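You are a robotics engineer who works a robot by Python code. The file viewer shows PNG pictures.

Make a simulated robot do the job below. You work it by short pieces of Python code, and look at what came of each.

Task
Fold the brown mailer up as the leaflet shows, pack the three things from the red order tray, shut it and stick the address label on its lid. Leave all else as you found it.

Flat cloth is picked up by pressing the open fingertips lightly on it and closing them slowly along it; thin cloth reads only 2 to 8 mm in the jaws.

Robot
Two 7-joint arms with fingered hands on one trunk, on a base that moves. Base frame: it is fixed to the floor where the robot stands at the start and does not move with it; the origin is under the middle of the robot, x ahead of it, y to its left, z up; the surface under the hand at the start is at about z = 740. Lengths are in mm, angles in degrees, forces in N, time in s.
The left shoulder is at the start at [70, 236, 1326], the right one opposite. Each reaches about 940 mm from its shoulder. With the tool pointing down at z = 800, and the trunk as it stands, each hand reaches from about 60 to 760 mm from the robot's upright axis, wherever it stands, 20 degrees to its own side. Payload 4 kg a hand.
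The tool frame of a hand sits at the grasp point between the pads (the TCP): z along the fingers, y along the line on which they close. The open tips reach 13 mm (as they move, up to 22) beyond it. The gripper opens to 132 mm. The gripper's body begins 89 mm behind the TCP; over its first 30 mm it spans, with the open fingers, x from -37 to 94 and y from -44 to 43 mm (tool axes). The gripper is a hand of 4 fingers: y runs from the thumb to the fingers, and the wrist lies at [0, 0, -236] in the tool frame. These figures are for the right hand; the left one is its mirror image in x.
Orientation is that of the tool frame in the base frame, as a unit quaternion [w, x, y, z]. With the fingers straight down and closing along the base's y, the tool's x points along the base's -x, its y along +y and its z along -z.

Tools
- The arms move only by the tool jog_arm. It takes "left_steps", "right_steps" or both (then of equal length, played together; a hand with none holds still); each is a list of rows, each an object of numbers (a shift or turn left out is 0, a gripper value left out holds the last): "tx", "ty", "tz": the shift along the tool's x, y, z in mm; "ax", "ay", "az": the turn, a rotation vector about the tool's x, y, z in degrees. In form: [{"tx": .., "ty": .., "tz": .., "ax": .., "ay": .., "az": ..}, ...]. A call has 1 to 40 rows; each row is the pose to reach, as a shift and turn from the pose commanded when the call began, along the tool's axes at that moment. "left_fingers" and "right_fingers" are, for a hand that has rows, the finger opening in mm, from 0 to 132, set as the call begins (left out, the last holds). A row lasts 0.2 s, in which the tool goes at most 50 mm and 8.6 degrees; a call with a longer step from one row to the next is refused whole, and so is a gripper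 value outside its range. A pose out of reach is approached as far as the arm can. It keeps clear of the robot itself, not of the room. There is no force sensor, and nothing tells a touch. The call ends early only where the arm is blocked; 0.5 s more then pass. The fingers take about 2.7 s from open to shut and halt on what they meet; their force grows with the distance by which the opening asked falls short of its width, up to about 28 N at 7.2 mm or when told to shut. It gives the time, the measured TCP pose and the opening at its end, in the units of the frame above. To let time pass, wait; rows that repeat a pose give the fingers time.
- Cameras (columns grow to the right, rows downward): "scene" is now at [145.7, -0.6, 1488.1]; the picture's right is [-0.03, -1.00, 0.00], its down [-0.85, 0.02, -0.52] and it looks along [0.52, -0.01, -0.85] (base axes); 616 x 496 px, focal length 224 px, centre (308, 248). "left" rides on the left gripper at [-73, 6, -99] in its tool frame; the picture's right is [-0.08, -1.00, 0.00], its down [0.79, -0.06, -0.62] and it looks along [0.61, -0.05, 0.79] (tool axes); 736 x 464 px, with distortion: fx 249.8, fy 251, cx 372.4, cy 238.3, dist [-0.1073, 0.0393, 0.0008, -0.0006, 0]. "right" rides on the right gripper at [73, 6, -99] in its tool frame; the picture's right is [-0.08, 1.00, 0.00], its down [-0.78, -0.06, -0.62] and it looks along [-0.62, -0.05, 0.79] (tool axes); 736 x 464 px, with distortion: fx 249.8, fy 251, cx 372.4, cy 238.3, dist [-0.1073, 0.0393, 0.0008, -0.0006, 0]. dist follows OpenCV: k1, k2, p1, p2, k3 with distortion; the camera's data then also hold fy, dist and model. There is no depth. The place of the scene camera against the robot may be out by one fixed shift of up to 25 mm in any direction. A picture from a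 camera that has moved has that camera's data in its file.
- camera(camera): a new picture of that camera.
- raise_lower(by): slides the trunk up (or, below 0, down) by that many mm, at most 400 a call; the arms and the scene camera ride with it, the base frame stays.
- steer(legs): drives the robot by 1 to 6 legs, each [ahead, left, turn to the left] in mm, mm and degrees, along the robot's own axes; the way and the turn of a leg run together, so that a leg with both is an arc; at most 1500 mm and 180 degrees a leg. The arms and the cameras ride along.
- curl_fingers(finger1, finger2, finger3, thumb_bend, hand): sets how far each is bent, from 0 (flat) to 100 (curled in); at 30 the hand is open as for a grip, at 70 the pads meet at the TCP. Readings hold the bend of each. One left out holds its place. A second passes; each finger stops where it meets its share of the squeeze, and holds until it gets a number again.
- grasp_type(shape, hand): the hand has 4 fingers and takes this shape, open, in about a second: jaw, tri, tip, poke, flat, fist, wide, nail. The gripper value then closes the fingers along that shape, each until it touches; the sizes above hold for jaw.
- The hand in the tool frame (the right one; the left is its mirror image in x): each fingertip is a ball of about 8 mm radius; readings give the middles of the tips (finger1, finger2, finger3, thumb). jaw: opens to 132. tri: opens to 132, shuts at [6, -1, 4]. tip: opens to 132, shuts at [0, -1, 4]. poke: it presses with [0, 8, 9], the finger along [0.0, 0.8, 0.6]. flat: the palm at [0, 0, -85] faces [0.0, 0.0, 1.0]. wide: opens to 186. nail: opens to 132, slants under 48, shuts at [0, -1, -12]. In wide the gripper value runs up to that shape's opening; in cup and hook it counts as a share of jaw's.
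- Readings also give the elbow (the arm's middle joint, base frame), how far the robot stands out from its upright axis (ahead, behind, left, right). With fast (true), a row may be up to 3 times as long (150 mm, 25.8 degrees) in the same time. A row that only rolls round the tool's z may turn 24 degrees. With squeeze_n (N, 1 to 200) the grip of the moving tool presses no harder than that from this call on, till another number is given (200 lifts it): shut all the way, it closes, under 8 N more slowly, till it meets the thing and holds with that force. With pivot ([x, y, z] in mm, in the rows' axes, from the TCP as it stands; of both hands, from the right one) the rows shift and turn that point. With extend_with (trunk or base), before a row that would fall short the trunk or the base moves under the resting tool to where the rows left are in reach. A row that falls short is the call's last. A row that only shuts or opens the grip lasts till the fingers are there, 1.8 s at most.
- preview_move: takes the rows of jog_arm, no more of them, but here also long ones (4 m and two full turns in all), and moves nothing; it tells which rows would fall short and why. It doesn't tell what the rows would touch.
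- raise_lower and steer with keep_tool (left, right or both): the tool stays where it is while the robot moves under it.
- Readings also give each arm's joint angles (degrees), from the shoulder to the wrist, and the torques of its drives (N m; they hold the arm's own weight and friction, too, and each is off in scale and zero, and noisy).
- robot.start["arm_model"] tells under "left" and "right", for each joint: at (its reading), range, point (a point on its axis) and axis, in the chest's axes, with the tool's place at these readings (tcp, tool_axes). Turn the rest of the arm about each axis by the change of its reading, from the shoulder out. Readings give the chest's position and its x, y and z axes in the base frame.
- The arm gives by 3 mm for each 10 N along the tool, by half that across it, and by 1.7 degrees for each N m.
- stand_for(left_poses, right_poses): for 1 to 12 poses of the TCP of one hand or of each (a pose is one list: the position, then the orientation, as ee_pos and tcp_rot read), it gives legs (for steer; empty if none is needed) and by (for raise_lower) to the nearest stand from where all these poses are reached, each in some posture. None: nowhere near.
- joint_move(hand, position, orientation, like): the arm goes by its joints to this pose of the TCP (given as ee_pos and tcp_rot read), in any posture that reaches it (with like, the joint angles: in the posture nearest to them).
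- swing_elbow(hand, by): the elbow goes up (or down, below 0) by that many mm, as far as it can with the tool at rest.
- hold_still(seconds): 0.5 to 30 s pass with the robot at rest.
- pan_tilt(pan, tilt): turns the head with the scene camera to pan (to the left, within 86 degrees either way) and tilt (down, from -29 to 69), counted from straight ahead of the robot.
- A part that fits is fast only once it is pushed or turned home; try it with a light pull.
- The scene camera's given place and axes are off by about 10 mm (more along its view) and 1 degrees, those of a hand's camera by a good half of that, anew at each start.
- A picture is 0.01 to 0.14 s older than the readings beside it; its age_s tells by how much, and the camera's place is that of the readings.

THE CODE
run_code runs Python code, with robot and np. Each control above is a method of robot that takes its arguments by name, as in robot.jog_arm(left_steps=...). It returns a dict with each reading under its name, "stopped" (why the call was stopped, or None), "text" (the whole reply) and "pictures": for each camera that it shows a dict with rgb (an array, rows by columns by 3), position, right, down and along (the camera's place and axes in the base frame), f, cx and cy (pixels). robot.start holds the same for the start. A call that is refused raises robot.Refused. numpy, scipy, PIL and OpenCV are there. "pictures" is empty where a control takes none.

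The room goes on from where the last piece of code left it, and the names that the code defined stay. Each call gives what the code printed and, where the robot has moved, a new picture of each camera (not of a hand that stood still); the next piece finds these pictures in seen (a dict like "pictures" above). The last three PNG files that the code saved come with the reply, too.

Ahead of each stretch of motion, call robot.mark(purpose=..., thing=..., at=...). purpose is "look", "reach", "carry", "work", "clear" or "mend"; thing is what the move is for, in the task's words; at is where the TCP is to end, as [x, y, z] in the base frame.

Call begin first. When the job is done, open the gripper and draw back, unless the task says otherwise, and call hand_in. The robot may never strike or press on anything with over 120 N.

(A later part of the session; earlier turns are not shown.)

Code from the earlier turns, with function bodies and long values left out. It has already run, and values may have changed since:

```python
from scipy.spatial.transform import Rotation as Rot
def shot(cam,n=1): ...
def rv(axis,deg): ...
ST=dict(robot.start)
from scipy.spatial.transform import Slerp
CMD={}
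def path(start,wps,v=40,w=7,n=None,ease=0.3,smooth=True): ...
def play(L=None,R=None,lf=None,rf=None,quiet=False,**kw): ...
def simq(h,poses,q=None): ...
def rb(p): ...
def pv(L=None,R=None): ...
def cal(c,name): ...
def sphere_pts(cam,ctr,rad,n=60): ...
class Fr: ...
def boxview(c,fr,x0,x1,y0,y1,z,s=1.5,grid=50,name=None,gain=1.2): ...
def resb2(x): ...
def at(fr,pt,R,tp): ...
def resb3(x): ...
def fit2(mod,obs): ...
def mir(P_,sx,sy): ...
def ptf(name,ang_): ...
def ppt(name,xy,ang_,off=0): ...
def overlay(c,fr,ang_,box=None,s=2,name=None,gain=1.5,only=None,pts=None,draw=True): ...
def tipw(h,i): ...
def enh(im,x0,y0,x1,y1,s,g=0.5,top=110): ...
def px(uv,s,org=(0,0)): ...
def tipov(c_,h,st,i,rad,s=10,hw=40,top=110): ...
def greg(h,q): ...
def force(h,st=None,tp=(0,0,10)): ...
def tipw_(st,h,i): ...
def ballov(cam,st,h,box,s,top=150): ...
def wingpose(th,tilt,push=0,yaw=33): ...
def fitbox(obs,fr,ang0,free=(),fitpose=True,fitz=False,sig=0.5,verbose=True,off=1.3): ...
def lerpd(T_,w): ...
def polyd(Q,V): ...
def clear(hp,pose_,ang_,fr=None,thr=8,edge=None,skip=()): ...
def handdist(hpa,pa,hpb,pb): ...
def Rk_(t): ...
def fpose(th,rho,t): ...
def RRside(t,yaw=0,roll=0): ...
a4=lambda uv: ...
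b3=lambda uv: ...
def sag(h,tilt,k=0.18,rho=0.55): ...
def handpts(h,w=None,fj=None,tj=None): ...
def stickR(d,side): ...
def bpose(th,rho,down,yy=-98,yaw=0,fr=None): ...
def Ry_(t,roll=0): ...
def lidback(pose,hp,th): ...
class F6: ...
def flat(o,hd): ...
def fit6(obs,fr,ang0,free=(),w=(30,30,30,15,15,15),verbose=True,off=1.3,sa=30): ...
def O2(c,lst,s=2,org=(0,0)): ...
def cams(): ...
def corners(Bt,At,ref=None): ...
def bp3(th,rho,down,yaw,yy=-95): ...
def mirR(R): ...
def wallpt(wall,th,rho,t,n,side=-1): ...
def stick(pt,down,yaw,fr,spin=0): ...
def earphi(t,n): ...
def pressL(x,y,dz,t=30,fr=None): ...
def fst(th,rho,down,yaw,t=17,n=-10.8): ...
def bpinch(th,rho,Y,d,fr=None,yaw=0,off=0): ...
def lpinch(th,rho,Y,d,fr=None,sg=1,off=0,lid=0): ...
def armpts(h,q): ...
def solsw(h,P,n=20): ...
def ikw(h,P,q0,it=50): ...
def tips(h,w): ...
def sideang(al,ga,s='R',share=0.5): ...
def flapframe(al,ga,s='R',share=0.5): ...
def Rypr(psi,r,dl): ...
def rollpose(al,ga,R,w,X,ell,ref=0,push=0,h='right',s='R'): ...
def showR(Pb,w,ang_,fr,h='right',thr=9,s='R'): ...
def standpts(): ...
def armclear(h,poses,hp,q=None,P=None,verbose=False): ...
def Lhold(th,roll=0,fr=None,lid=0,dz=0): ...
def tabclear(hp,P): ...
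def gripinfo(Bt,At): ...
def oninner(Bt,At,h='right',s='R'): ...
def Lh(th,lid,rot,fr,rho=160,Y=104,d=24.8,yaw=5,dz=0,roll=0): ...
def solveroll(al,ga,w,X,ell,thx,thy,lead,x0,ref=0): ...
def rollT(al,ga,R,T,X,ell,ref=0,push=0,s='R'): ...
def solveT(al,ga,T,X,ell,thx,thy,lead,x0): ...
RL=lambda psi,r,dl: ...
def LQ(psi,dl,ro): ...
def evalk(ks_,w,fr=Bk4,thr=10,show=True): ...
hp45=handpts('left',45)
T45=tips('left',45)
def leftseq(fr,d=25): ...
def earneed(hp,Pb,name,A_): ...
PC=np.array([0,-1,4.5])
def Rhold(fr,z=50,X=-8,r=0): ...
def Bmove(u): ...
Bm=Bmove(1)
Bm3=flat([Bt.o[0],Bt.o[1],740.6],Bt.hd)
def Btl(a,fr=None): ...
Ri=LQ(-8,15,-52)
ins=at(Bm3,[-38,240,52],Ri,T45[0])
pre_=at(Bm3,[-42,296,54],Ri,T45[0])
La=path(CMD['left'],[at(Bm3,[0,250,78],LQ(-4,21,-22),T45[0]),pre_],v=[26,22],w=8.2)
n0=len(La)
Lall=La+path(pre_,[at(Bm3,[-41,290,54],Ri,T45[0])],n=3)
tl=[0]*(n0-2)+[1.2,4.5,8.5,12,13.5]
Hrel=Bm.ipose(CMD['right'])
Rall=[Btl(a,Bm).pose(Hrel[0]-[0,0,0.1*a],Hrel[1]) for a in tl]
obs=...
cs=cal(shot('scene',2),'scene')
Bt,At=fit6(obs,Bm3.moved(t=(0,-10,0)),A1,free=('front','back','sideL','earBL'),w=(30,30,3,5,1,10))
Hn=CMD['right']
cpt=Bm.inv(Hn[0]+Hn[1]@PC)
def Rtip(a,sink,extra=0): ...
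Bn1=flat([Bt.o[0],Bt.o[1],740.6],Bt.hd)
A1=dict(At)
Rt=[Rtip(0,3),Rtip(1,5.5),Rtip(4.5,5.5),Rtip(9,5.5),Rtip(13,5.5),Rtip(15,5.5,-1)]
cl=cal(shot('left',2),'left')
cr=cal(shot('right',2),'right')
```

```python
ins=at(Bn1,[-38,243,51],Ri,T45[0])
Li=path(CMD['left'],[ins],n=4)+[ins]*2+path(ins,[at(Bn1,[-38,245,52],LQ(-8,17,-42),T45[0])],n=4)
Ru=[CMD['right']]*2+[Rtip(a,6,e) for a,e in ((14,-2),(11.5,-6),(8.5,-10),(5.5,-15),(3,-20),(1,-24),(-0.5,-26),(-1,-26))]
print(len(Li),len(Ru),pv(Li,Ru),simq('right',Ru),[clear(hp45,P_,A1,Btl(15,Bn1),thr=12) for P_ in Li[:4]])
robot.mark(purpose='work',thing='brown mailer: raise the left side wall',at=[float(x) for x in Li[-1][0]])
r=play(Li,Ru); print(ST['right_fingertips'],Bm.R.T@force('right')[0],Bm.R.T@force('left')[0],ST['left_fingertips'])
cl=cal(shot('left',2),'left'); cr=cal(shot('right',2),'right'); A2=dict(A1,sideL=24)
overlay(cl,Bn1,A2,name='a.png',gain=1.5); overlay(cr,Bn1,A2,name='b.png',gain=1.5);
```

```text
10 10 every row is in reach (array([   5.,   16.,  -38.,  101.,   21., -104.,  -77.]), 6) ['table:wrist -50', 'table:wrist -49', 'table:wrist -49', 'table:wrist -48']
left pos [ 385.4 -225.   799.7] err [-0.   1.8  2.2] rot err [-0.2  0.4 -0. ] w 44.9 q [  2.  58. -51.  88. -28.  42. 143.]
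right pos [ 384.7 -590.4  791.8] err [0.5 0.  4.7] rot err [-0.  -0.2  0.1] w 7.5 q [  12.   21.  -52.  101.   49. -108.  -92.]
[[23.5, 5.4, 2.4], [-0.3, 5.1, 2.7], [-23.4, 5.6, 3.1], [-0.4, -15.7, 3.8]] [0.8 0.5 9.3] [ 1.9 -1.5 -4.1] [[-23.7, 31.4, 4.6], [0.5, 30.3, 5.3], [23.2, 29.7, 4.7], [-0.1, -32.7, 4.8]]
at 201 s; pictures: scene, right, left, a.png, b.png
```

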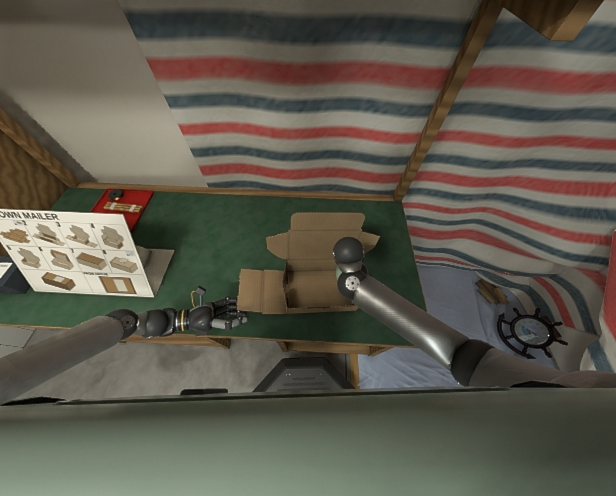

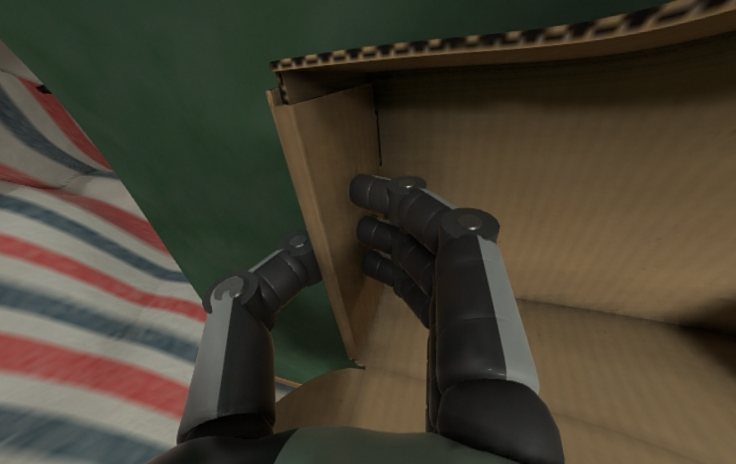

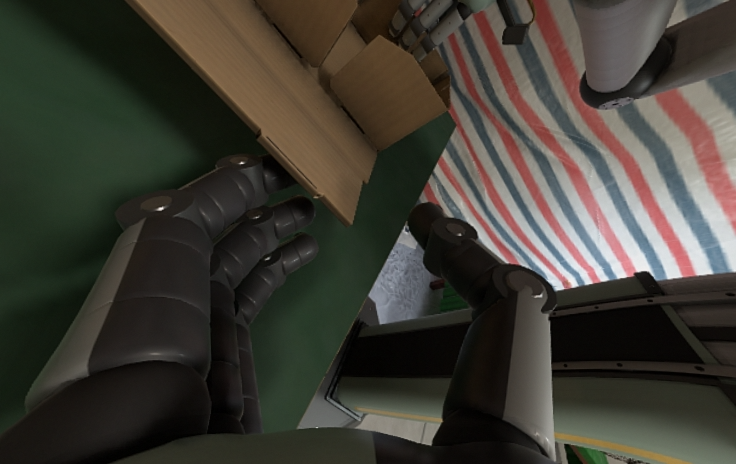

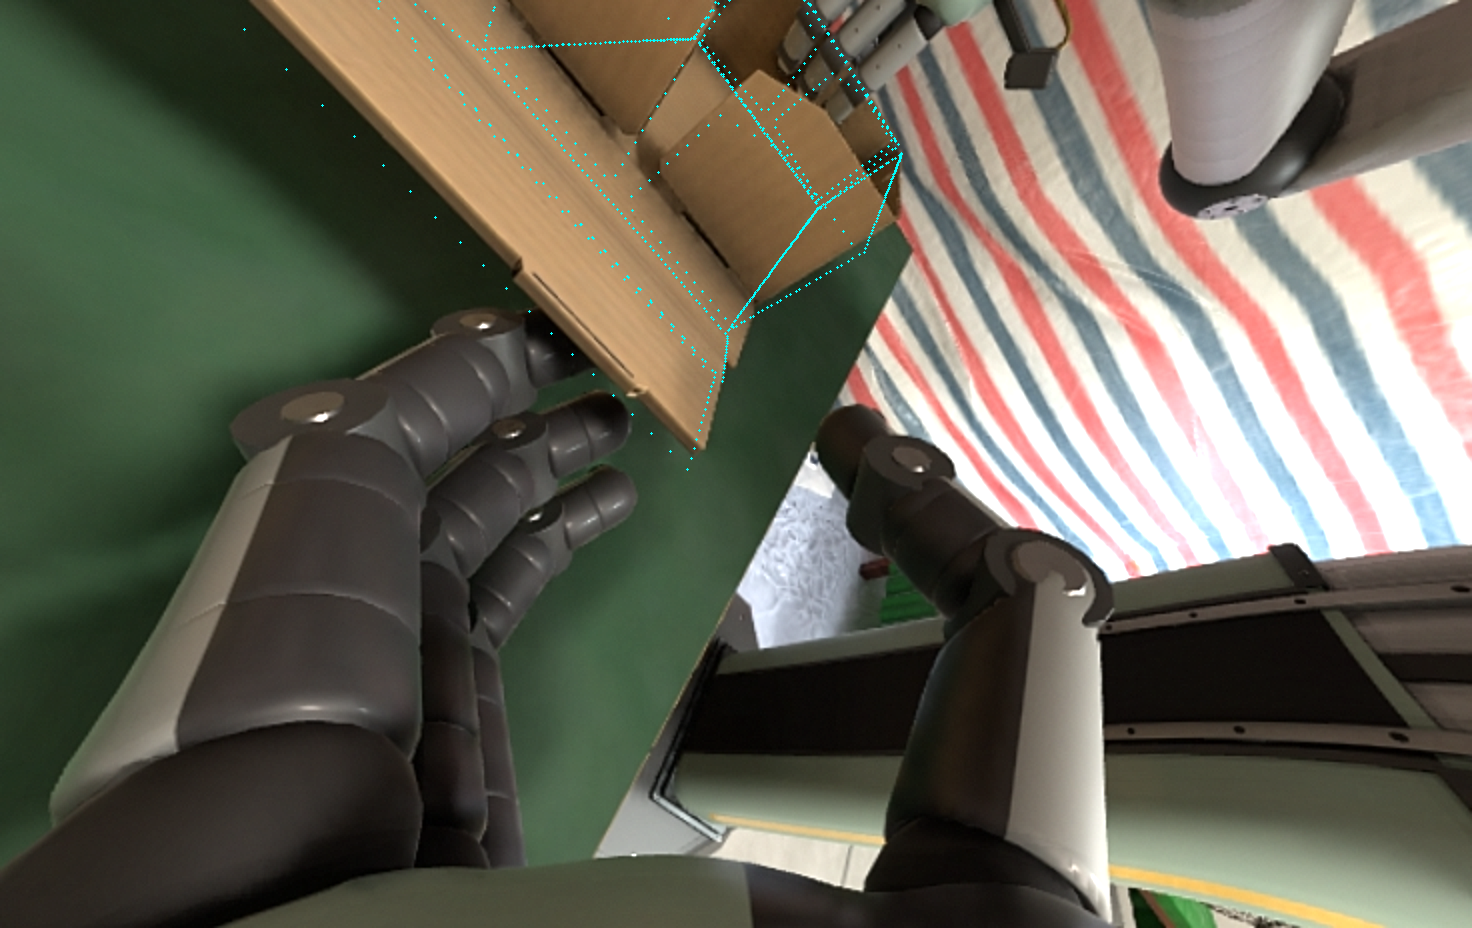

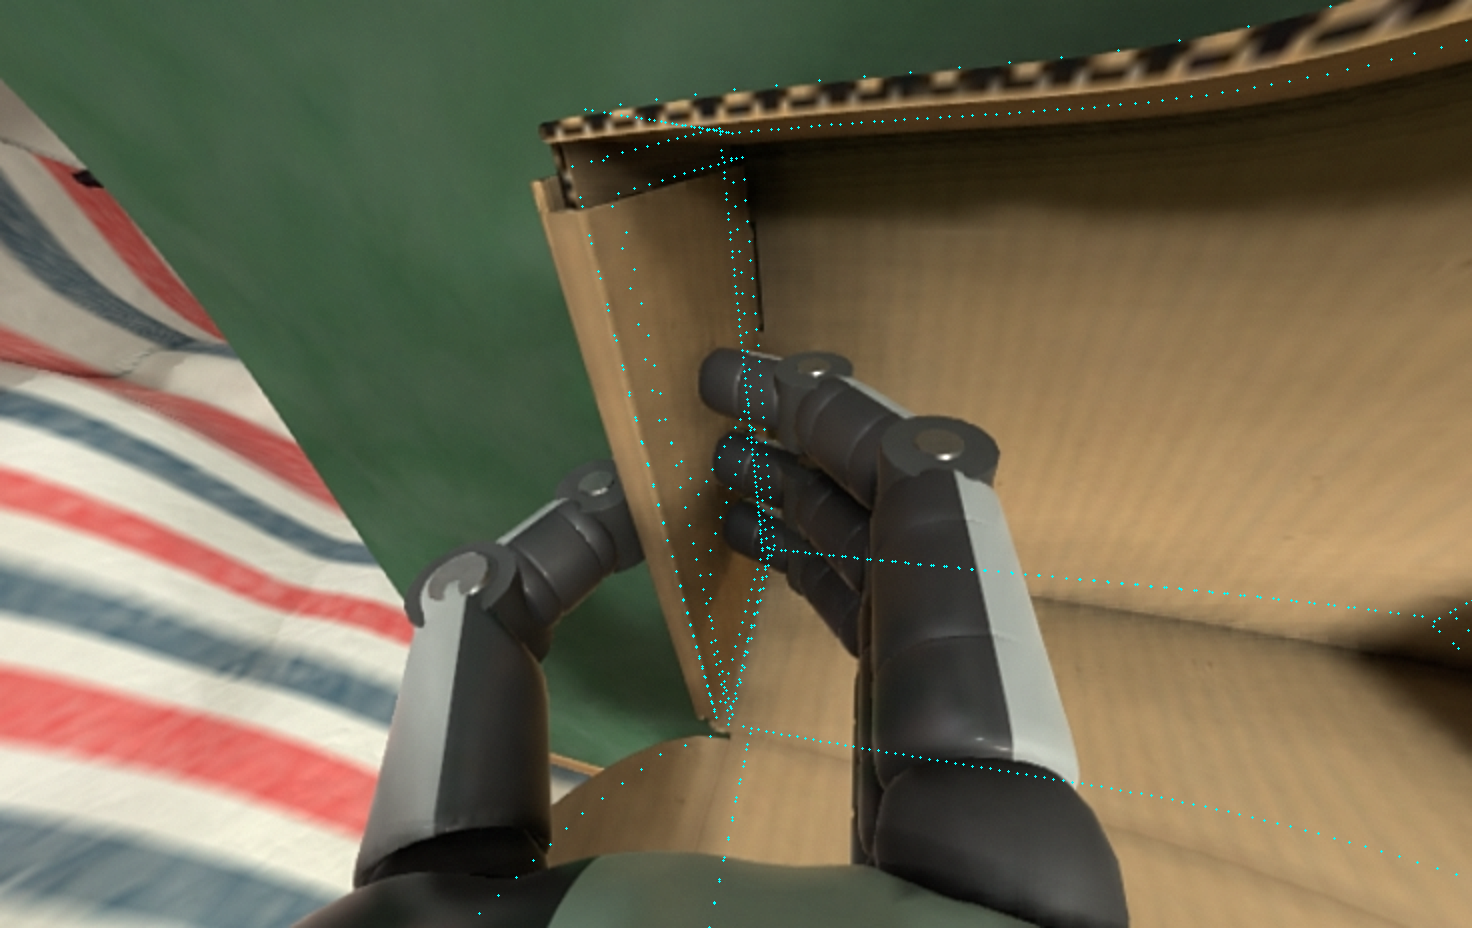

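```python
cs=cal(shot('scene',2),'scene')
obs=O2(cl,[('innerL',(-71,273.7),(703,449)),('sideL',(-78,194.3),(735,366)),('base',(56.6,112),(556,62)),('base',(24.7,112),(602,120)),('base',(-24.7,112),(683,212)),('base',(-56.6,112),(726,265)),('earFL',(-150,115),(897,222),0),('earFL',(-134.4,188),(757,71),0),('earFL',(-147,163),(826,111),0),('innerL',(-24.7,273.7),(523,262)),('innerL',(-56.6,273.7),(648,392))])
obs+=O2(cr,[('front',(-152,-115),(543,131),0),('spineR',(-74,-200.3),(580,209),-1.3),('base',(-56.6,-110.5),(752,225)),('base',(-24.7,-110.5),(761,328))])
Bt,At=fit6(obs,Btl(4,Bn1),dict(A1,sideL=15),free=('front','sideL','earFL','innerL'),w=(30,30,30,10,2,10))
print(Bn1.inv(Bt.p([[0,-119.6,0],[0,118,0],[0,270,0]])).round(1),Bn1.ipose((Bt.o,Bt.R))[1].round(3),oninner(Bt,At,'left','L'))
overlay(cl,Bt,At,name='a.png',gain=1.5); overlay(cr,Bt,At,name='b.png',gain=1.5); overlay(cs,Bt,At,box=(200,180,420,350),s=6,name='c.png',gain=1.2);
```

```text
shift [2.3, -2.7, -2.3, 1.4, -0.1, 0.0] {'front': 83.8, 'sideL': 10.5, 'earFL': 80.2, 'innerL': 8.0} 
res [0.2, 0.4, -0.2, -0.1, -5.6, -5.6, -0.2, -0.4, -1.2, 0.7, 0.5, 2.2, -1.9, -0.9, 1.0, -0.1, 0.2, 1.3, -1.9, -1.1, 1.7, 2.0, 3.1, 0.0, -2.5, 0.5, -1.1, -2.2, -1.3, -0.7]
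[[   2.3 -121.9   -5.4]
 [   2.2  114.6   16.9]
 [   2.1  266.    31.1]] [[ 1.  -0.  -0. ]
 [ 0.   1.  -0.1]
 [ 0.   0.1  1. ]] [[-39.6, 54.5, -9.2], [-57.2, 49.5, -25.2], [-73.5, 46.1, -40.5]]
at 201 s; pictures: a.png, b.png, c.png
```

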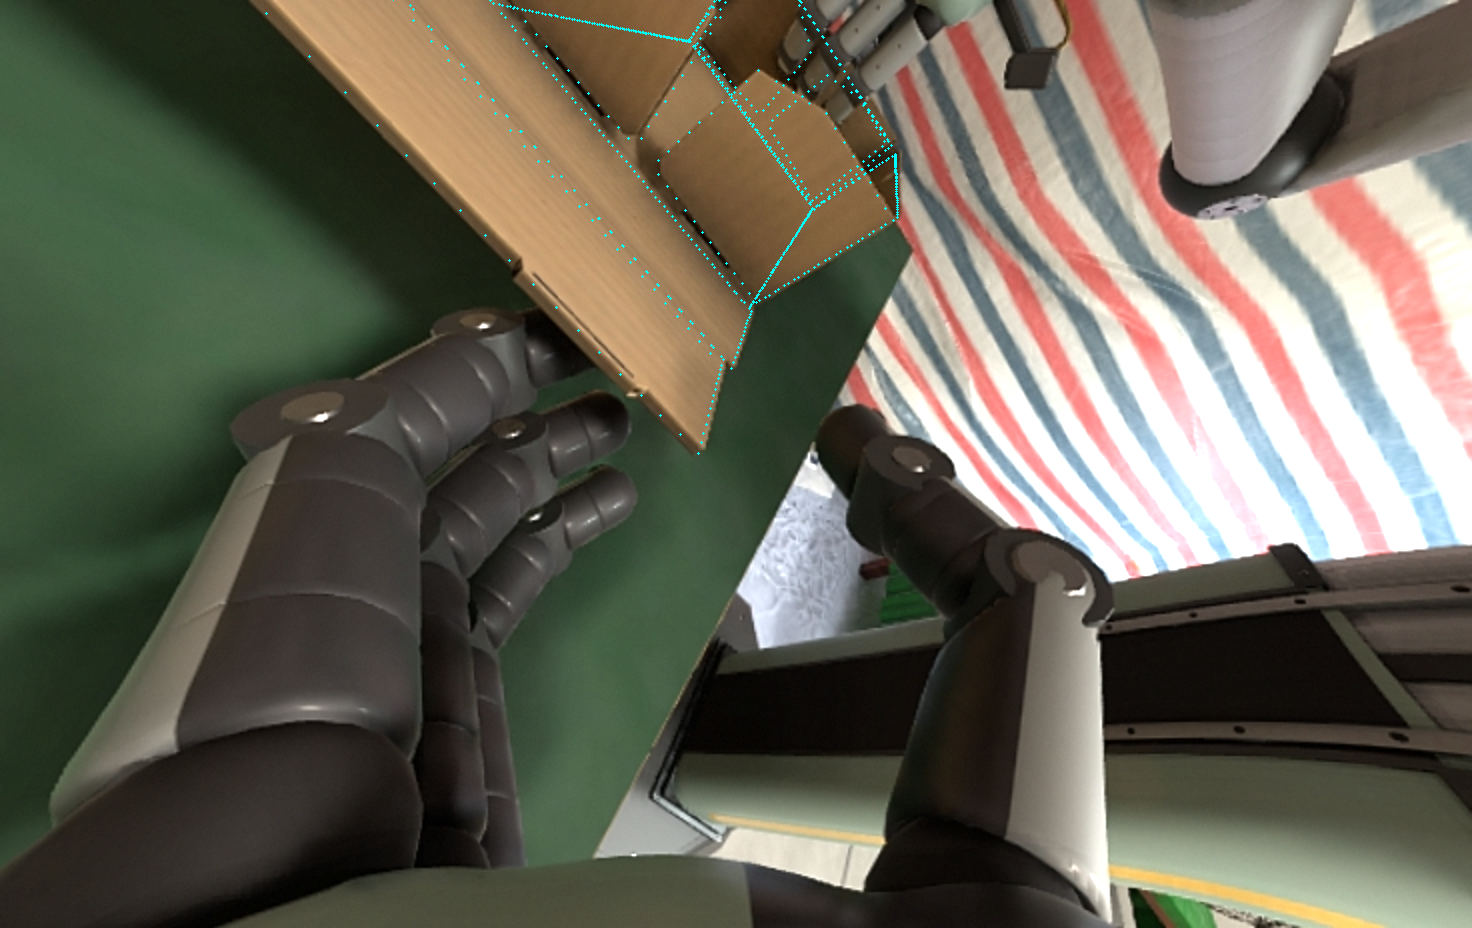

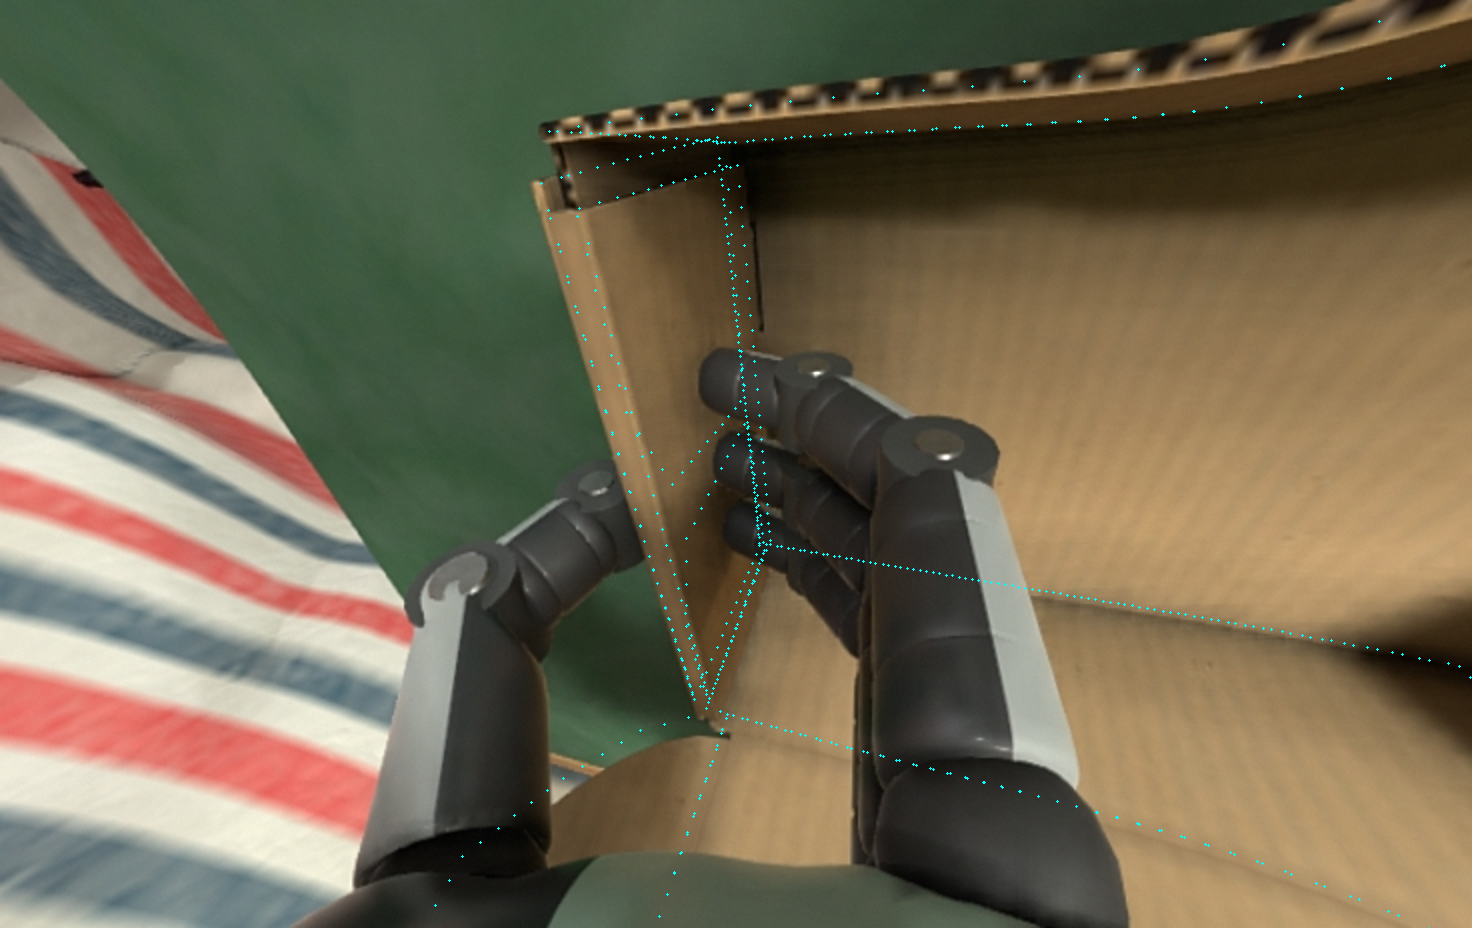

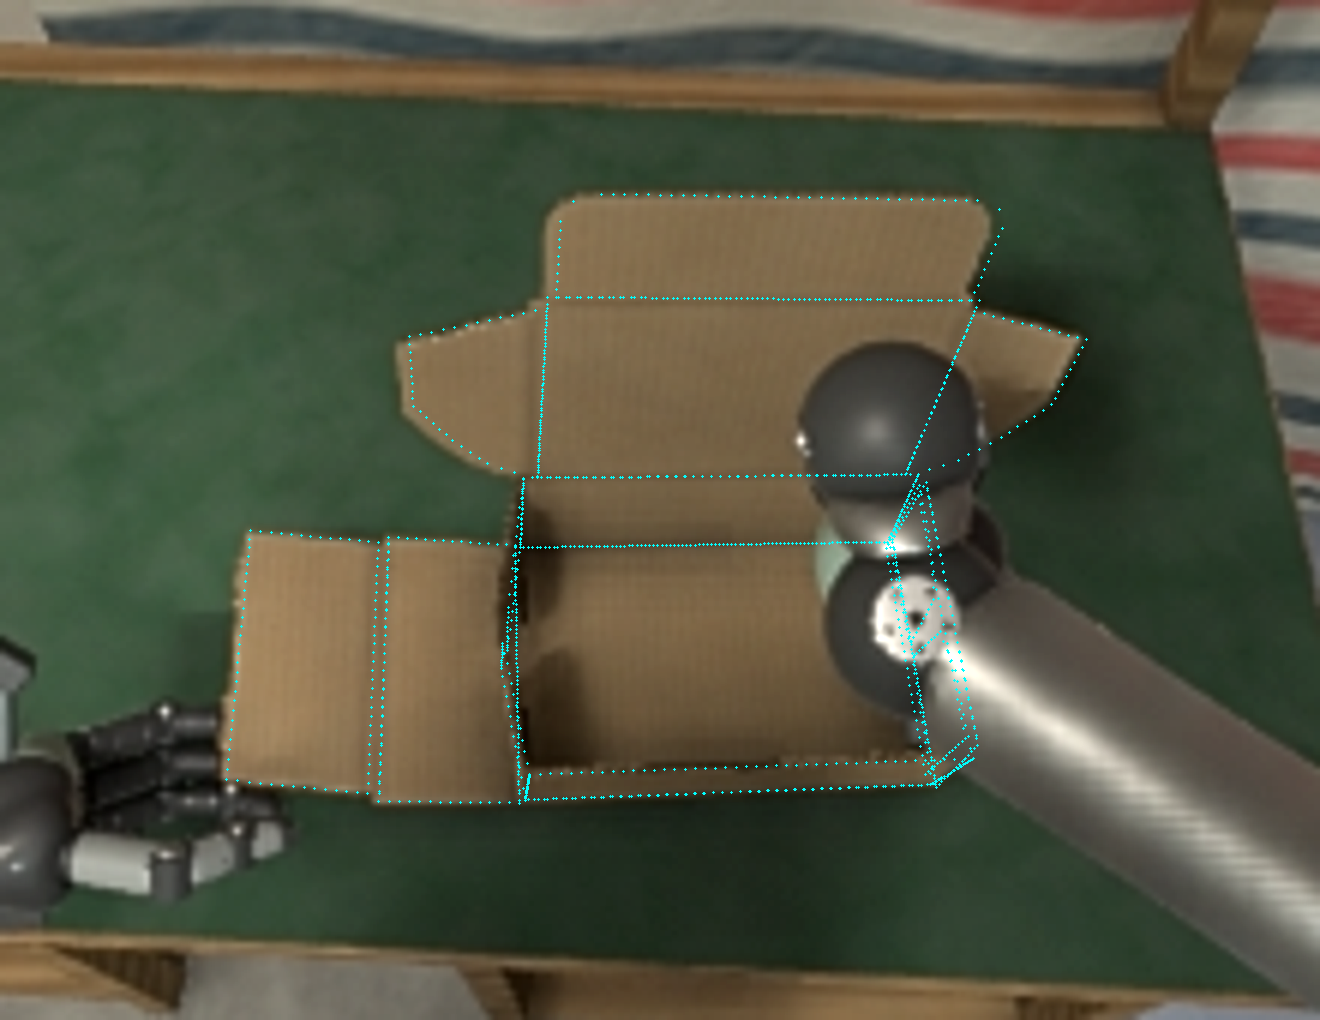

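```python
T70=tips('right',70); Rh=Rypr(90,-6,90)
hold=at(Bn1,[-8,-45.5,10.4-6],Rh,T70[1]); print(Bn1.inv(hold[0]+T70@hold[1].T).round(1))
mid=at(Bn1,[-8,-62,30],Rypr(90,-8,90),T70[1])
p0_=CMD['right']; Rr=[]
for u,uz in ((0.05,-0.02),(0.22,0.0),(0.42,0.1),(0.62,0.28),(0.8,0.5),(0.93,0.72),(1,0.88),(1,1)):
    p=p0_[0]+(hold[0]-p0_[0])*np.array([u,u,uz]); Rr.append((p,Slerp([0,1],Rot.from_matrix([p0_[1],hold[1]]))(u).as_matrix()))
print([Bn1.inv(P_[0]).round(0).tolist() for P_ in Rr],pv(None,Rr),simq('right',Rr))
robot.mark(purpose='work',thing='brown mailer: hold its base flat',at=[float(x) for x in hold[0]])
r=play(None,Rr,rf=70); print(ST['right_fingertips'],Bn1.inv(np.array([tipw('right',i) for i in range(4)])).round(1).tolist(),Bm.R.T@force('right')[0],Bm.R.T@force('left')[0],ST['left_fingertips'])
cl=cal(shot('left',2),'left'); cr=cal(shot('right',2),'right'); A2=dict(A1,sideL=20,innerL=10)
overlay(cl,Bn1,A2,name='a.png',gain=1.5); overlay(cr,Bn1,A2,name='b.png',gain=1.5);
```

```text
[[ -31.   -45.5    4.4]
 [  -8.   -45.5    4.4]
 [  15.   -45.5    4.4]
 [  -8.  -131.5   15.1]]
[[-6.0, -112.0, 47.0], [-7.0, -108.0, 46.0], [-7.0, -103.0, 43.0], [-7.0, -98.0, 37.0], [-8.0, -93.0, 30.0], [-8.0, -90.0, 23.0], [-8.0, -88.0, 18.0], [-8.0, -88.0, 14.0]] every row is in reach (array([  1.,   9., -31.,  98.,  27., -97., -88.]), 9)
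right pos [ 389.  -565.2  760. ] err [ 1.5 -0.1  5.5] rot err [ 0.5 -0.2 -0.2] w 69.4 q [   4.   12.  -39.   97.   50.  -99. -104.]
[[23.0, 43.9, 4.5], [-0.3, 43.4, 3.7], [-23.5, 43.9, 3.9], [-0.3, -44.9, 3.1]] [[-29.4, -44.4, 10.7], [-6.1, -44.9, 11.5], [17.1, -44.5, 11.3], [-6.4, -132.7, 20.6]] [ 0.2 -3.9 14.5] [ 0.9  1.4 -2.8] [[-23.7, 31.4, 4.6], [0.5, 30.3, 5.3], [23.2, 29.7, 4.7], [-0.1, -32.7, 4.8]]
at 203 s; pictures: scene, right, a.png, b.png
```

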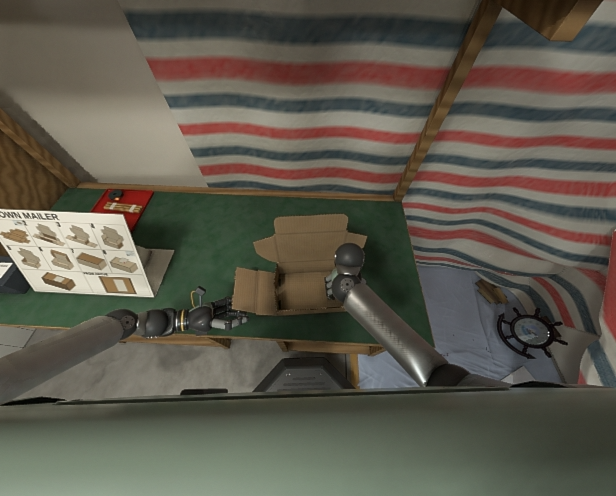

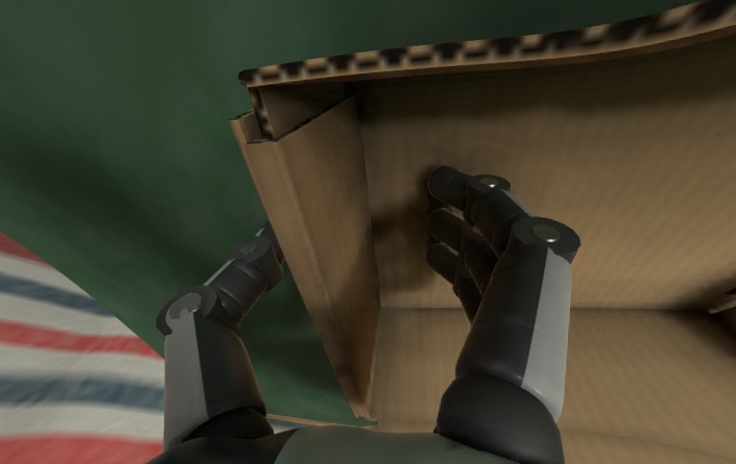

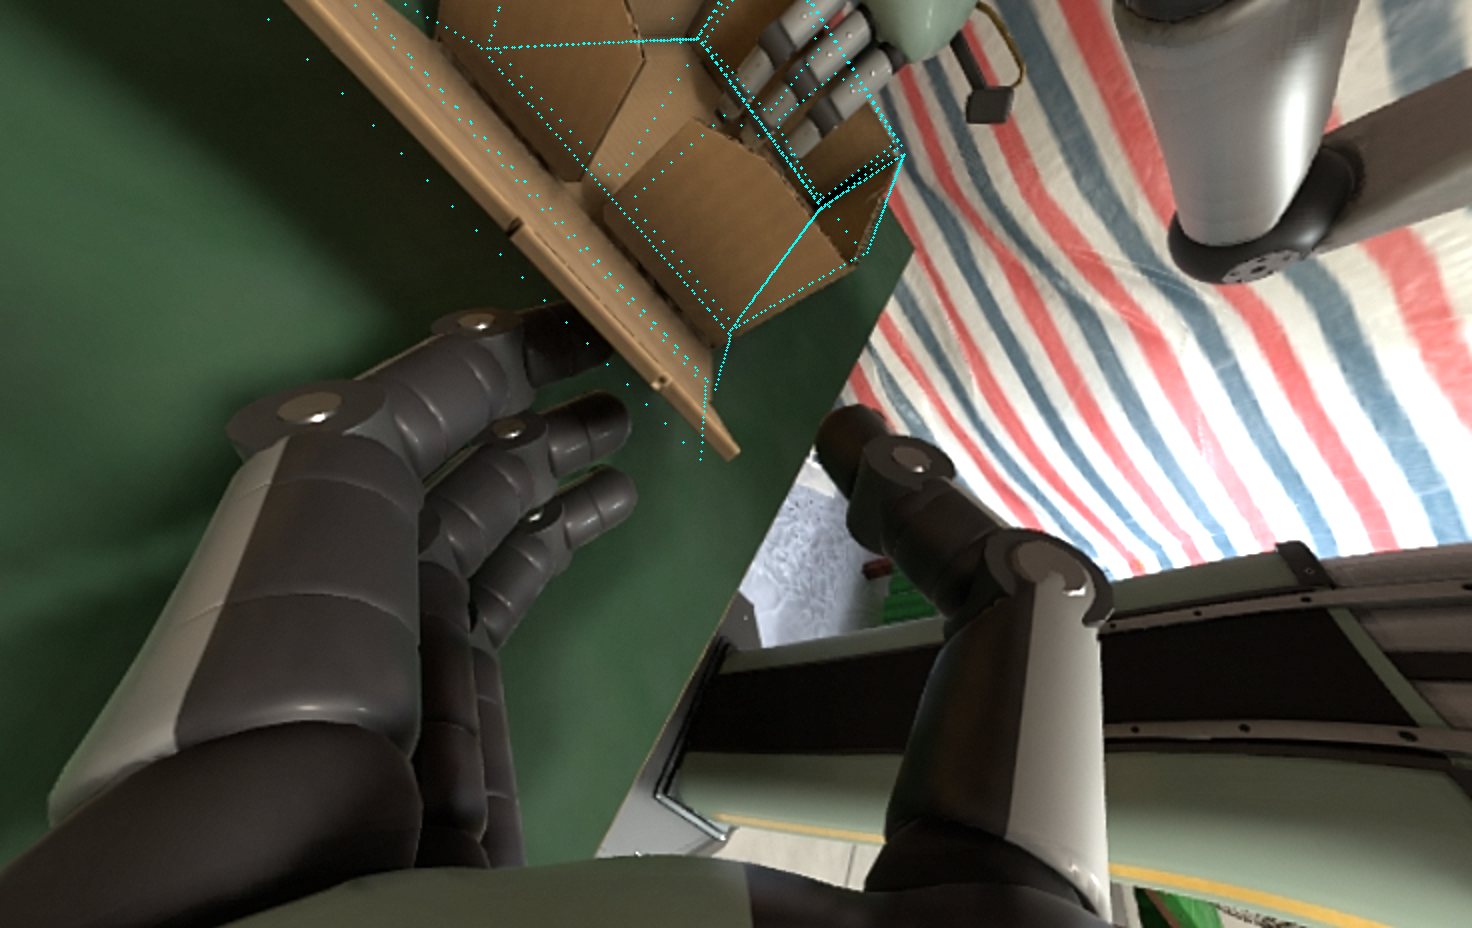

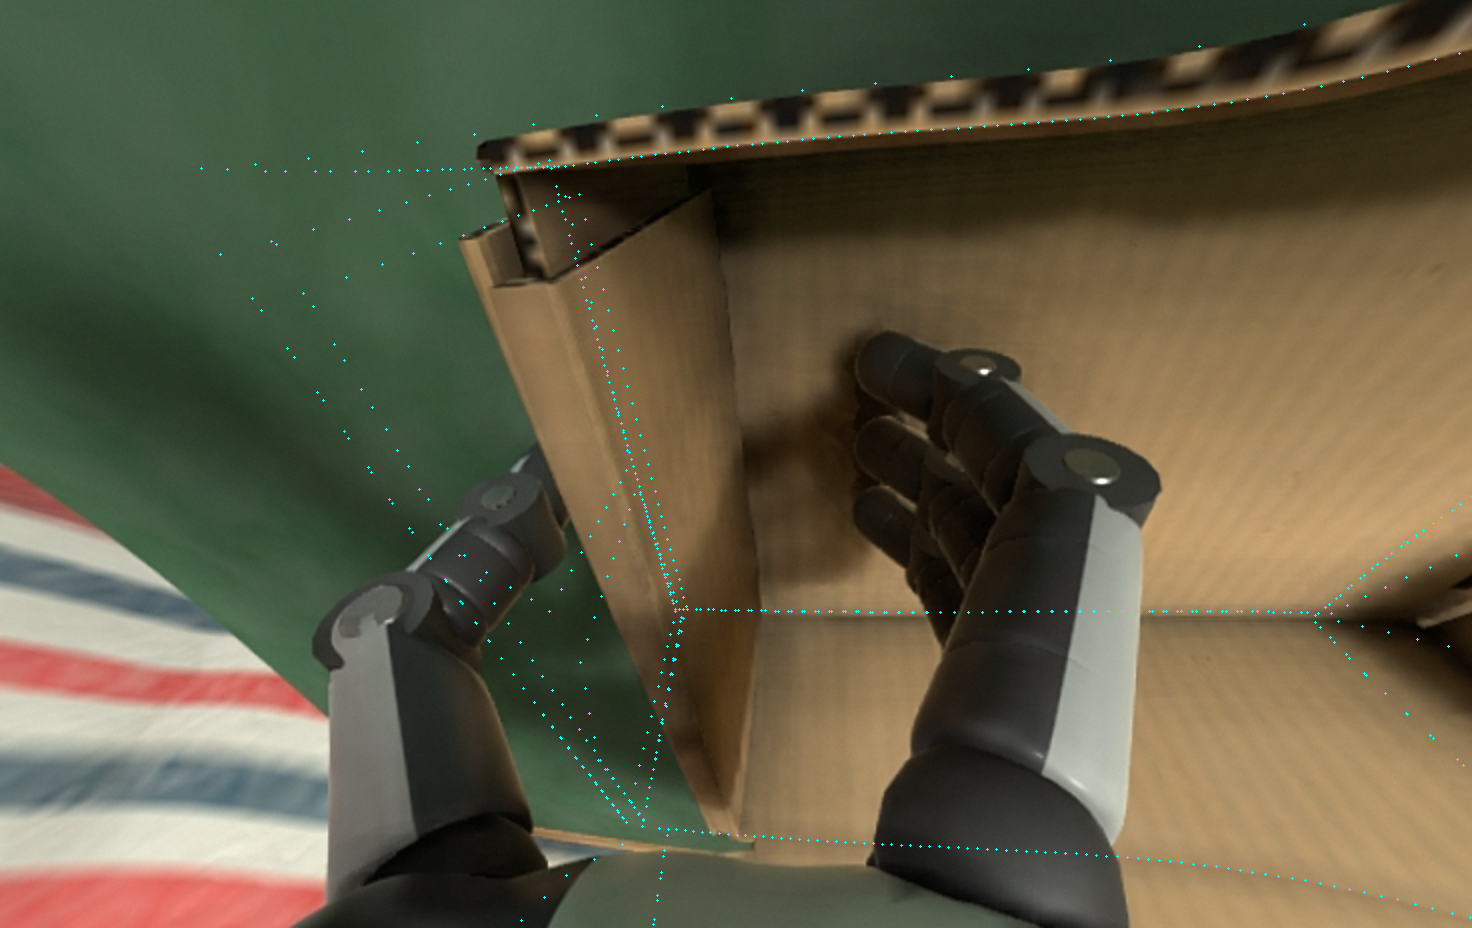

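```python
cs=cal(shot('scene',2),'scene'); G=Bn1.moved(t=(2,22,0)); A2=dict(A1,sideL=22,innerL=18)
overlay(cs,G,A2,box=(200,180,420,350),s=6,name='c.png',gain=1.2)
obs=O2(cl,[('innerL',(-71,273.7),(735,456),0),('earFL',(-150,115),(852,266),0),('earFL',(-134.4,188),(699,120),0),('earBL',(134.4,188),(644,58),0),('innerL',(-24.7,273.7),(518,226),0),('innerL',(-56.6,273.7),(668,378),0)])
obs+=O2(cr,[('front',(-152,-115),(480,152),0),('spineR',(-74,-200.3),(553,279),-1.3),('innerR',(-71,-273.7),(709,188),-1.3),('innerR',(71,-273.7),(761,597),-1.3)])
Bt,At=fit6(obs,G,A2,free=('front','sideL','earFL','earBL','innerL'),w=(30,30,1,.5,.5,10))
print(Bn1.inv(Bt.p([[0,-119.6,0],[0,118,0],[0,270,0]])).round(1),oninner(Bt,At,'left','L'))
overlay(cl,Bt,At,name='a.png',gain=1.5); overlay(cr,Bt,At,name='b.png',gain=1.5); overlay(cs,Bt,At,box=(200,180,420,350),s=6,name='c.png',gain=1.2);
```

```text
shift [0.0, 4.2, -2.5, 1.7, 0.3, -0.0] {'front': 83.5, 'sideL': 16.4, 'earFL': 77.8, 'earBL': 78.0, 'innerL': 31.4} 
res [-0.4, -1.1, 1.5, 1.9, -1.0, -0.5, 0.1, -0.2, -0.3, -0.0, 3.1, 6.2, 9.1, -0.2, -0.6, 0.4, -0.6, -0.5, -1.4, 0.6]
[[  2.  -93.4  -5.9]
 [  2.1 144.1   1. ]
 [  2.2 296.    5.4]] [[-40.2, 36.6, -2.0], [-57.6, 25.1, -14.3], [-73.8, 15.3, -26.8]]
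at 203 s; pictures: a.png, b.png, c.png
```

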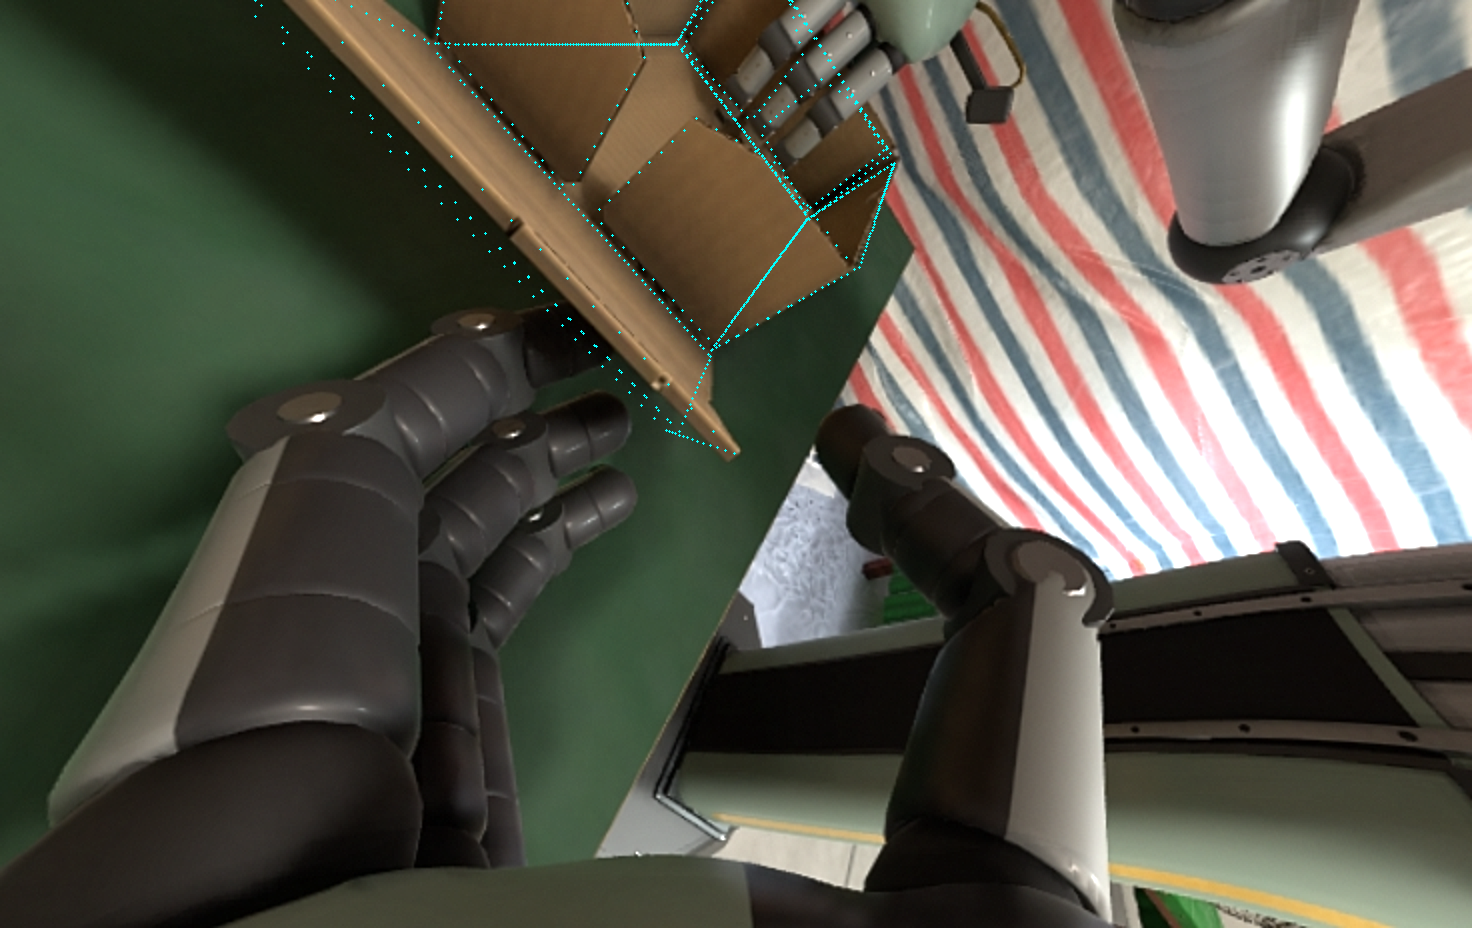

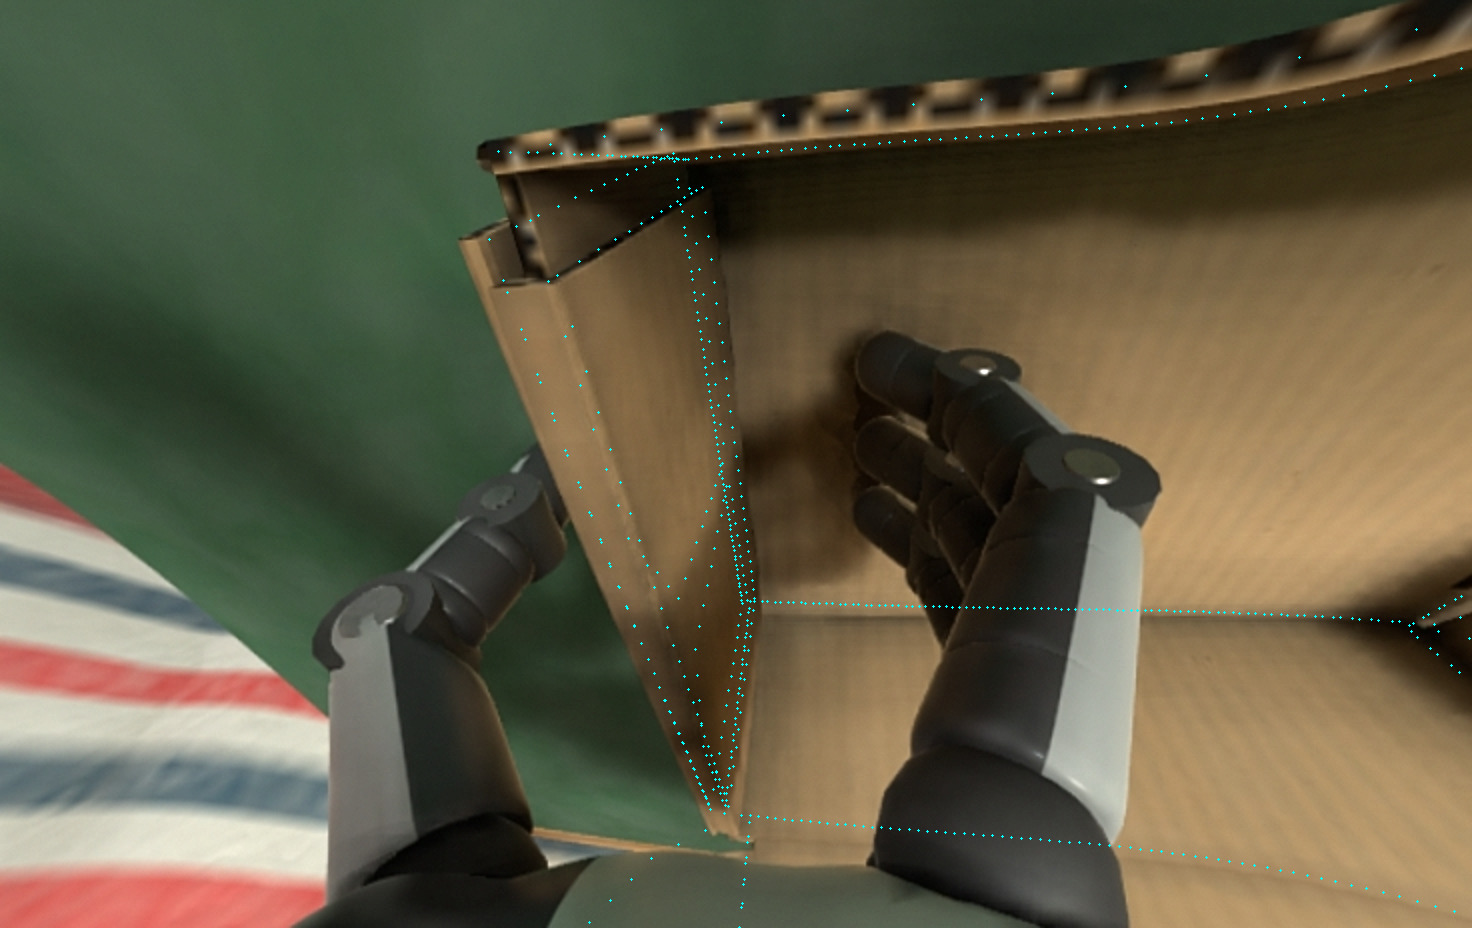

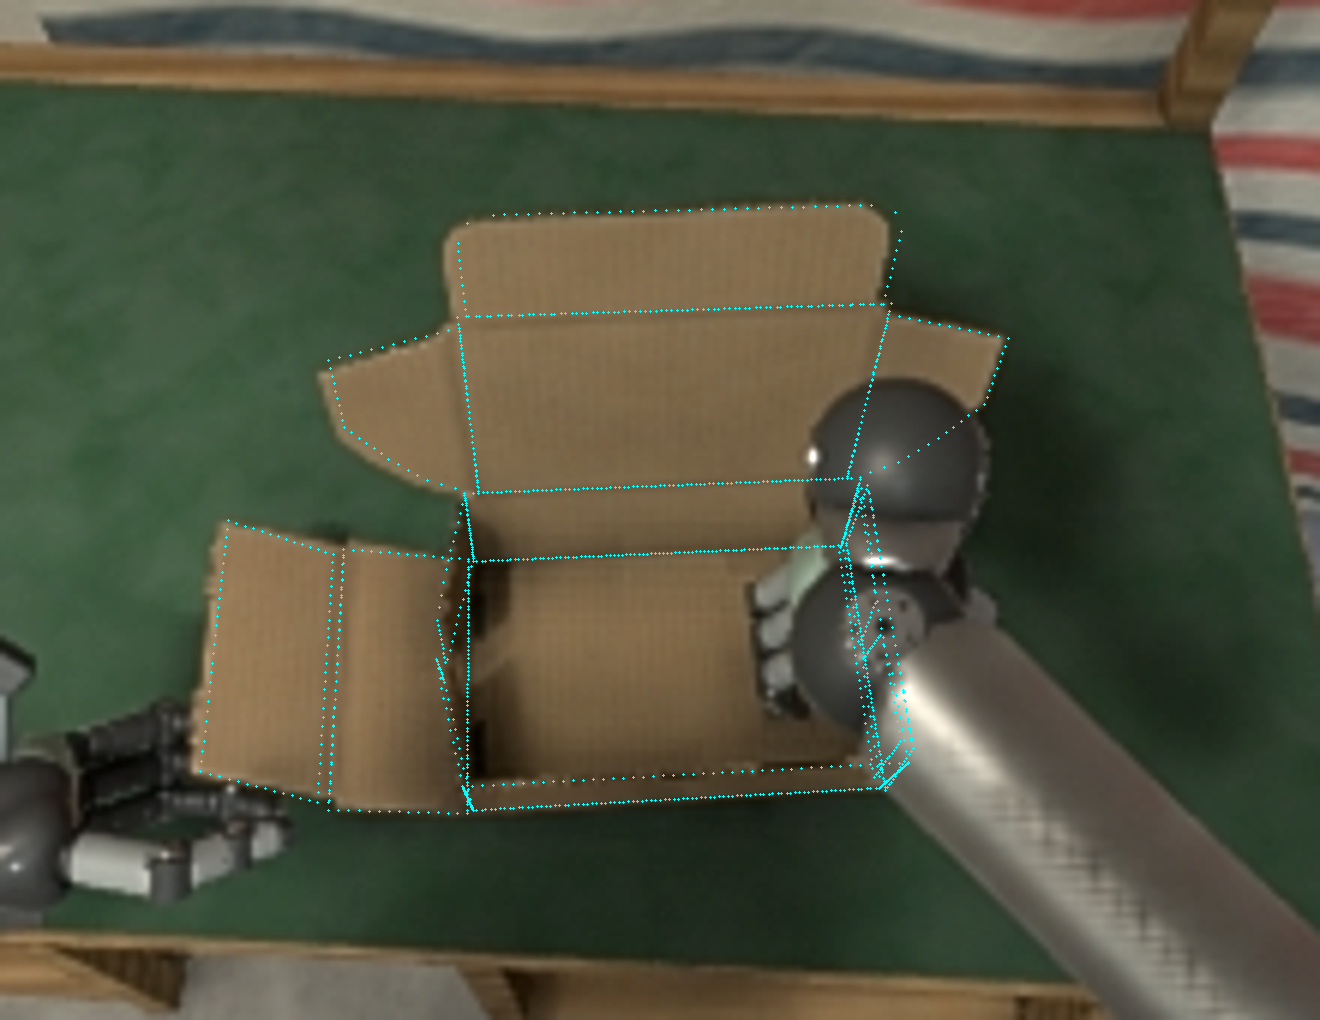

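```python
obs=O2(cl,[('innerL',(-71,273.7),(735,456),0),('earFL',(-150,115),(852,266),0),('earFL',(-134.4,188),(699,120),0),('earBL',(134.4,188),(644,58),0),('innerL',(-24.7,273.7),(520,226),0),('innerL',(-56.6,273.7),(668,378),0),('sideL',(-78,194.3),(711,396))])
obs+=O2(cr,[('front',(-152,-115),(480,152),0),('spineR',(-74,-200.3),(553,279),-1.3)])
obs+=O2(cs,[('wingL',(272.8,173.4),(319,373)),('wingR',(272.8,-173.4),(1003,338)),('innerL',(71,273.7),(222,520)),('innerL',(-71,273.7),(192,770)),('sideL',(78,194.3),(340,540)),('sideL',(-78,194.3),(328,808))],6,(200,180))
A2=dict(A1,sideL=22,innerL=18)
Bt,At=fit6(obs,G.moved(t=(0,4,0)),A2,free=('front','back','sideL','earFL','earBL','innerL'),w=(30,30,.3,.1,.1,10))
print(Bn1.inv(Bt.p([[0,-119.6,0],[0,118,0],[0,270,0]])).round(1),oninner(Bt,At,'left','L'))
overlay(cl,Bt,At,name='a.png',gain=1.5);
Bn2=flat([Bt.o[0],Bt.o[1],740.6],Bt.hd); A2=dict(At)
print(Bn2.inv(np.array([tipw('left',i) for i in range(4)])).round(1).tolist(),Bn2.inv(np.array([tipw('right',i) for i in range(4)])).round(1).tolist())
```

```text
shift [-0.4, -1.1, -0.2, -0.0, -0.0, -0.4] {'front': 84.4, 'back': 84.1, 'sideL': 28.7, 'earFL': 86.3, 'earBL': 79.5, 'innerL': 9.7} 
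res [0.2, 0.4, -1.1, 2.4, -0.4, -3.0, -0.1, 0.3, -5.7, -5.7, 2.4, 5.9, 0.1, 2.3, 0.4, -0.1, -7.4, 0.2, 0.5, -1.7, 0.4, -0.8, 0.4, -0.6, 0.4, -0.2, 2.2, -0.4, 1.5, -1.0]
[[  0.8 -94.7  -0.2]
 [  2.4 142.9  -0.2]
 [  3.5 294.9  -0.2]] [[-40.9, 33.9, -9.3], [-58.4, 24.9, -23.4], [-74.7, 17.6, -37.4]]
[[-40.9, 222.5, 54.3], [-58.4, 224.3, 37.7], [-74.7, 227.2, 22.2], [-102.4, 205.8, 78.8]] [[-30.5, -69.5, 10.7], [-7.2, -69.9, 11.5], [16.0, -69.3, 11.3], [-6.9, -157.7, 20.6]]
at 203 s; pictures: a.png
```

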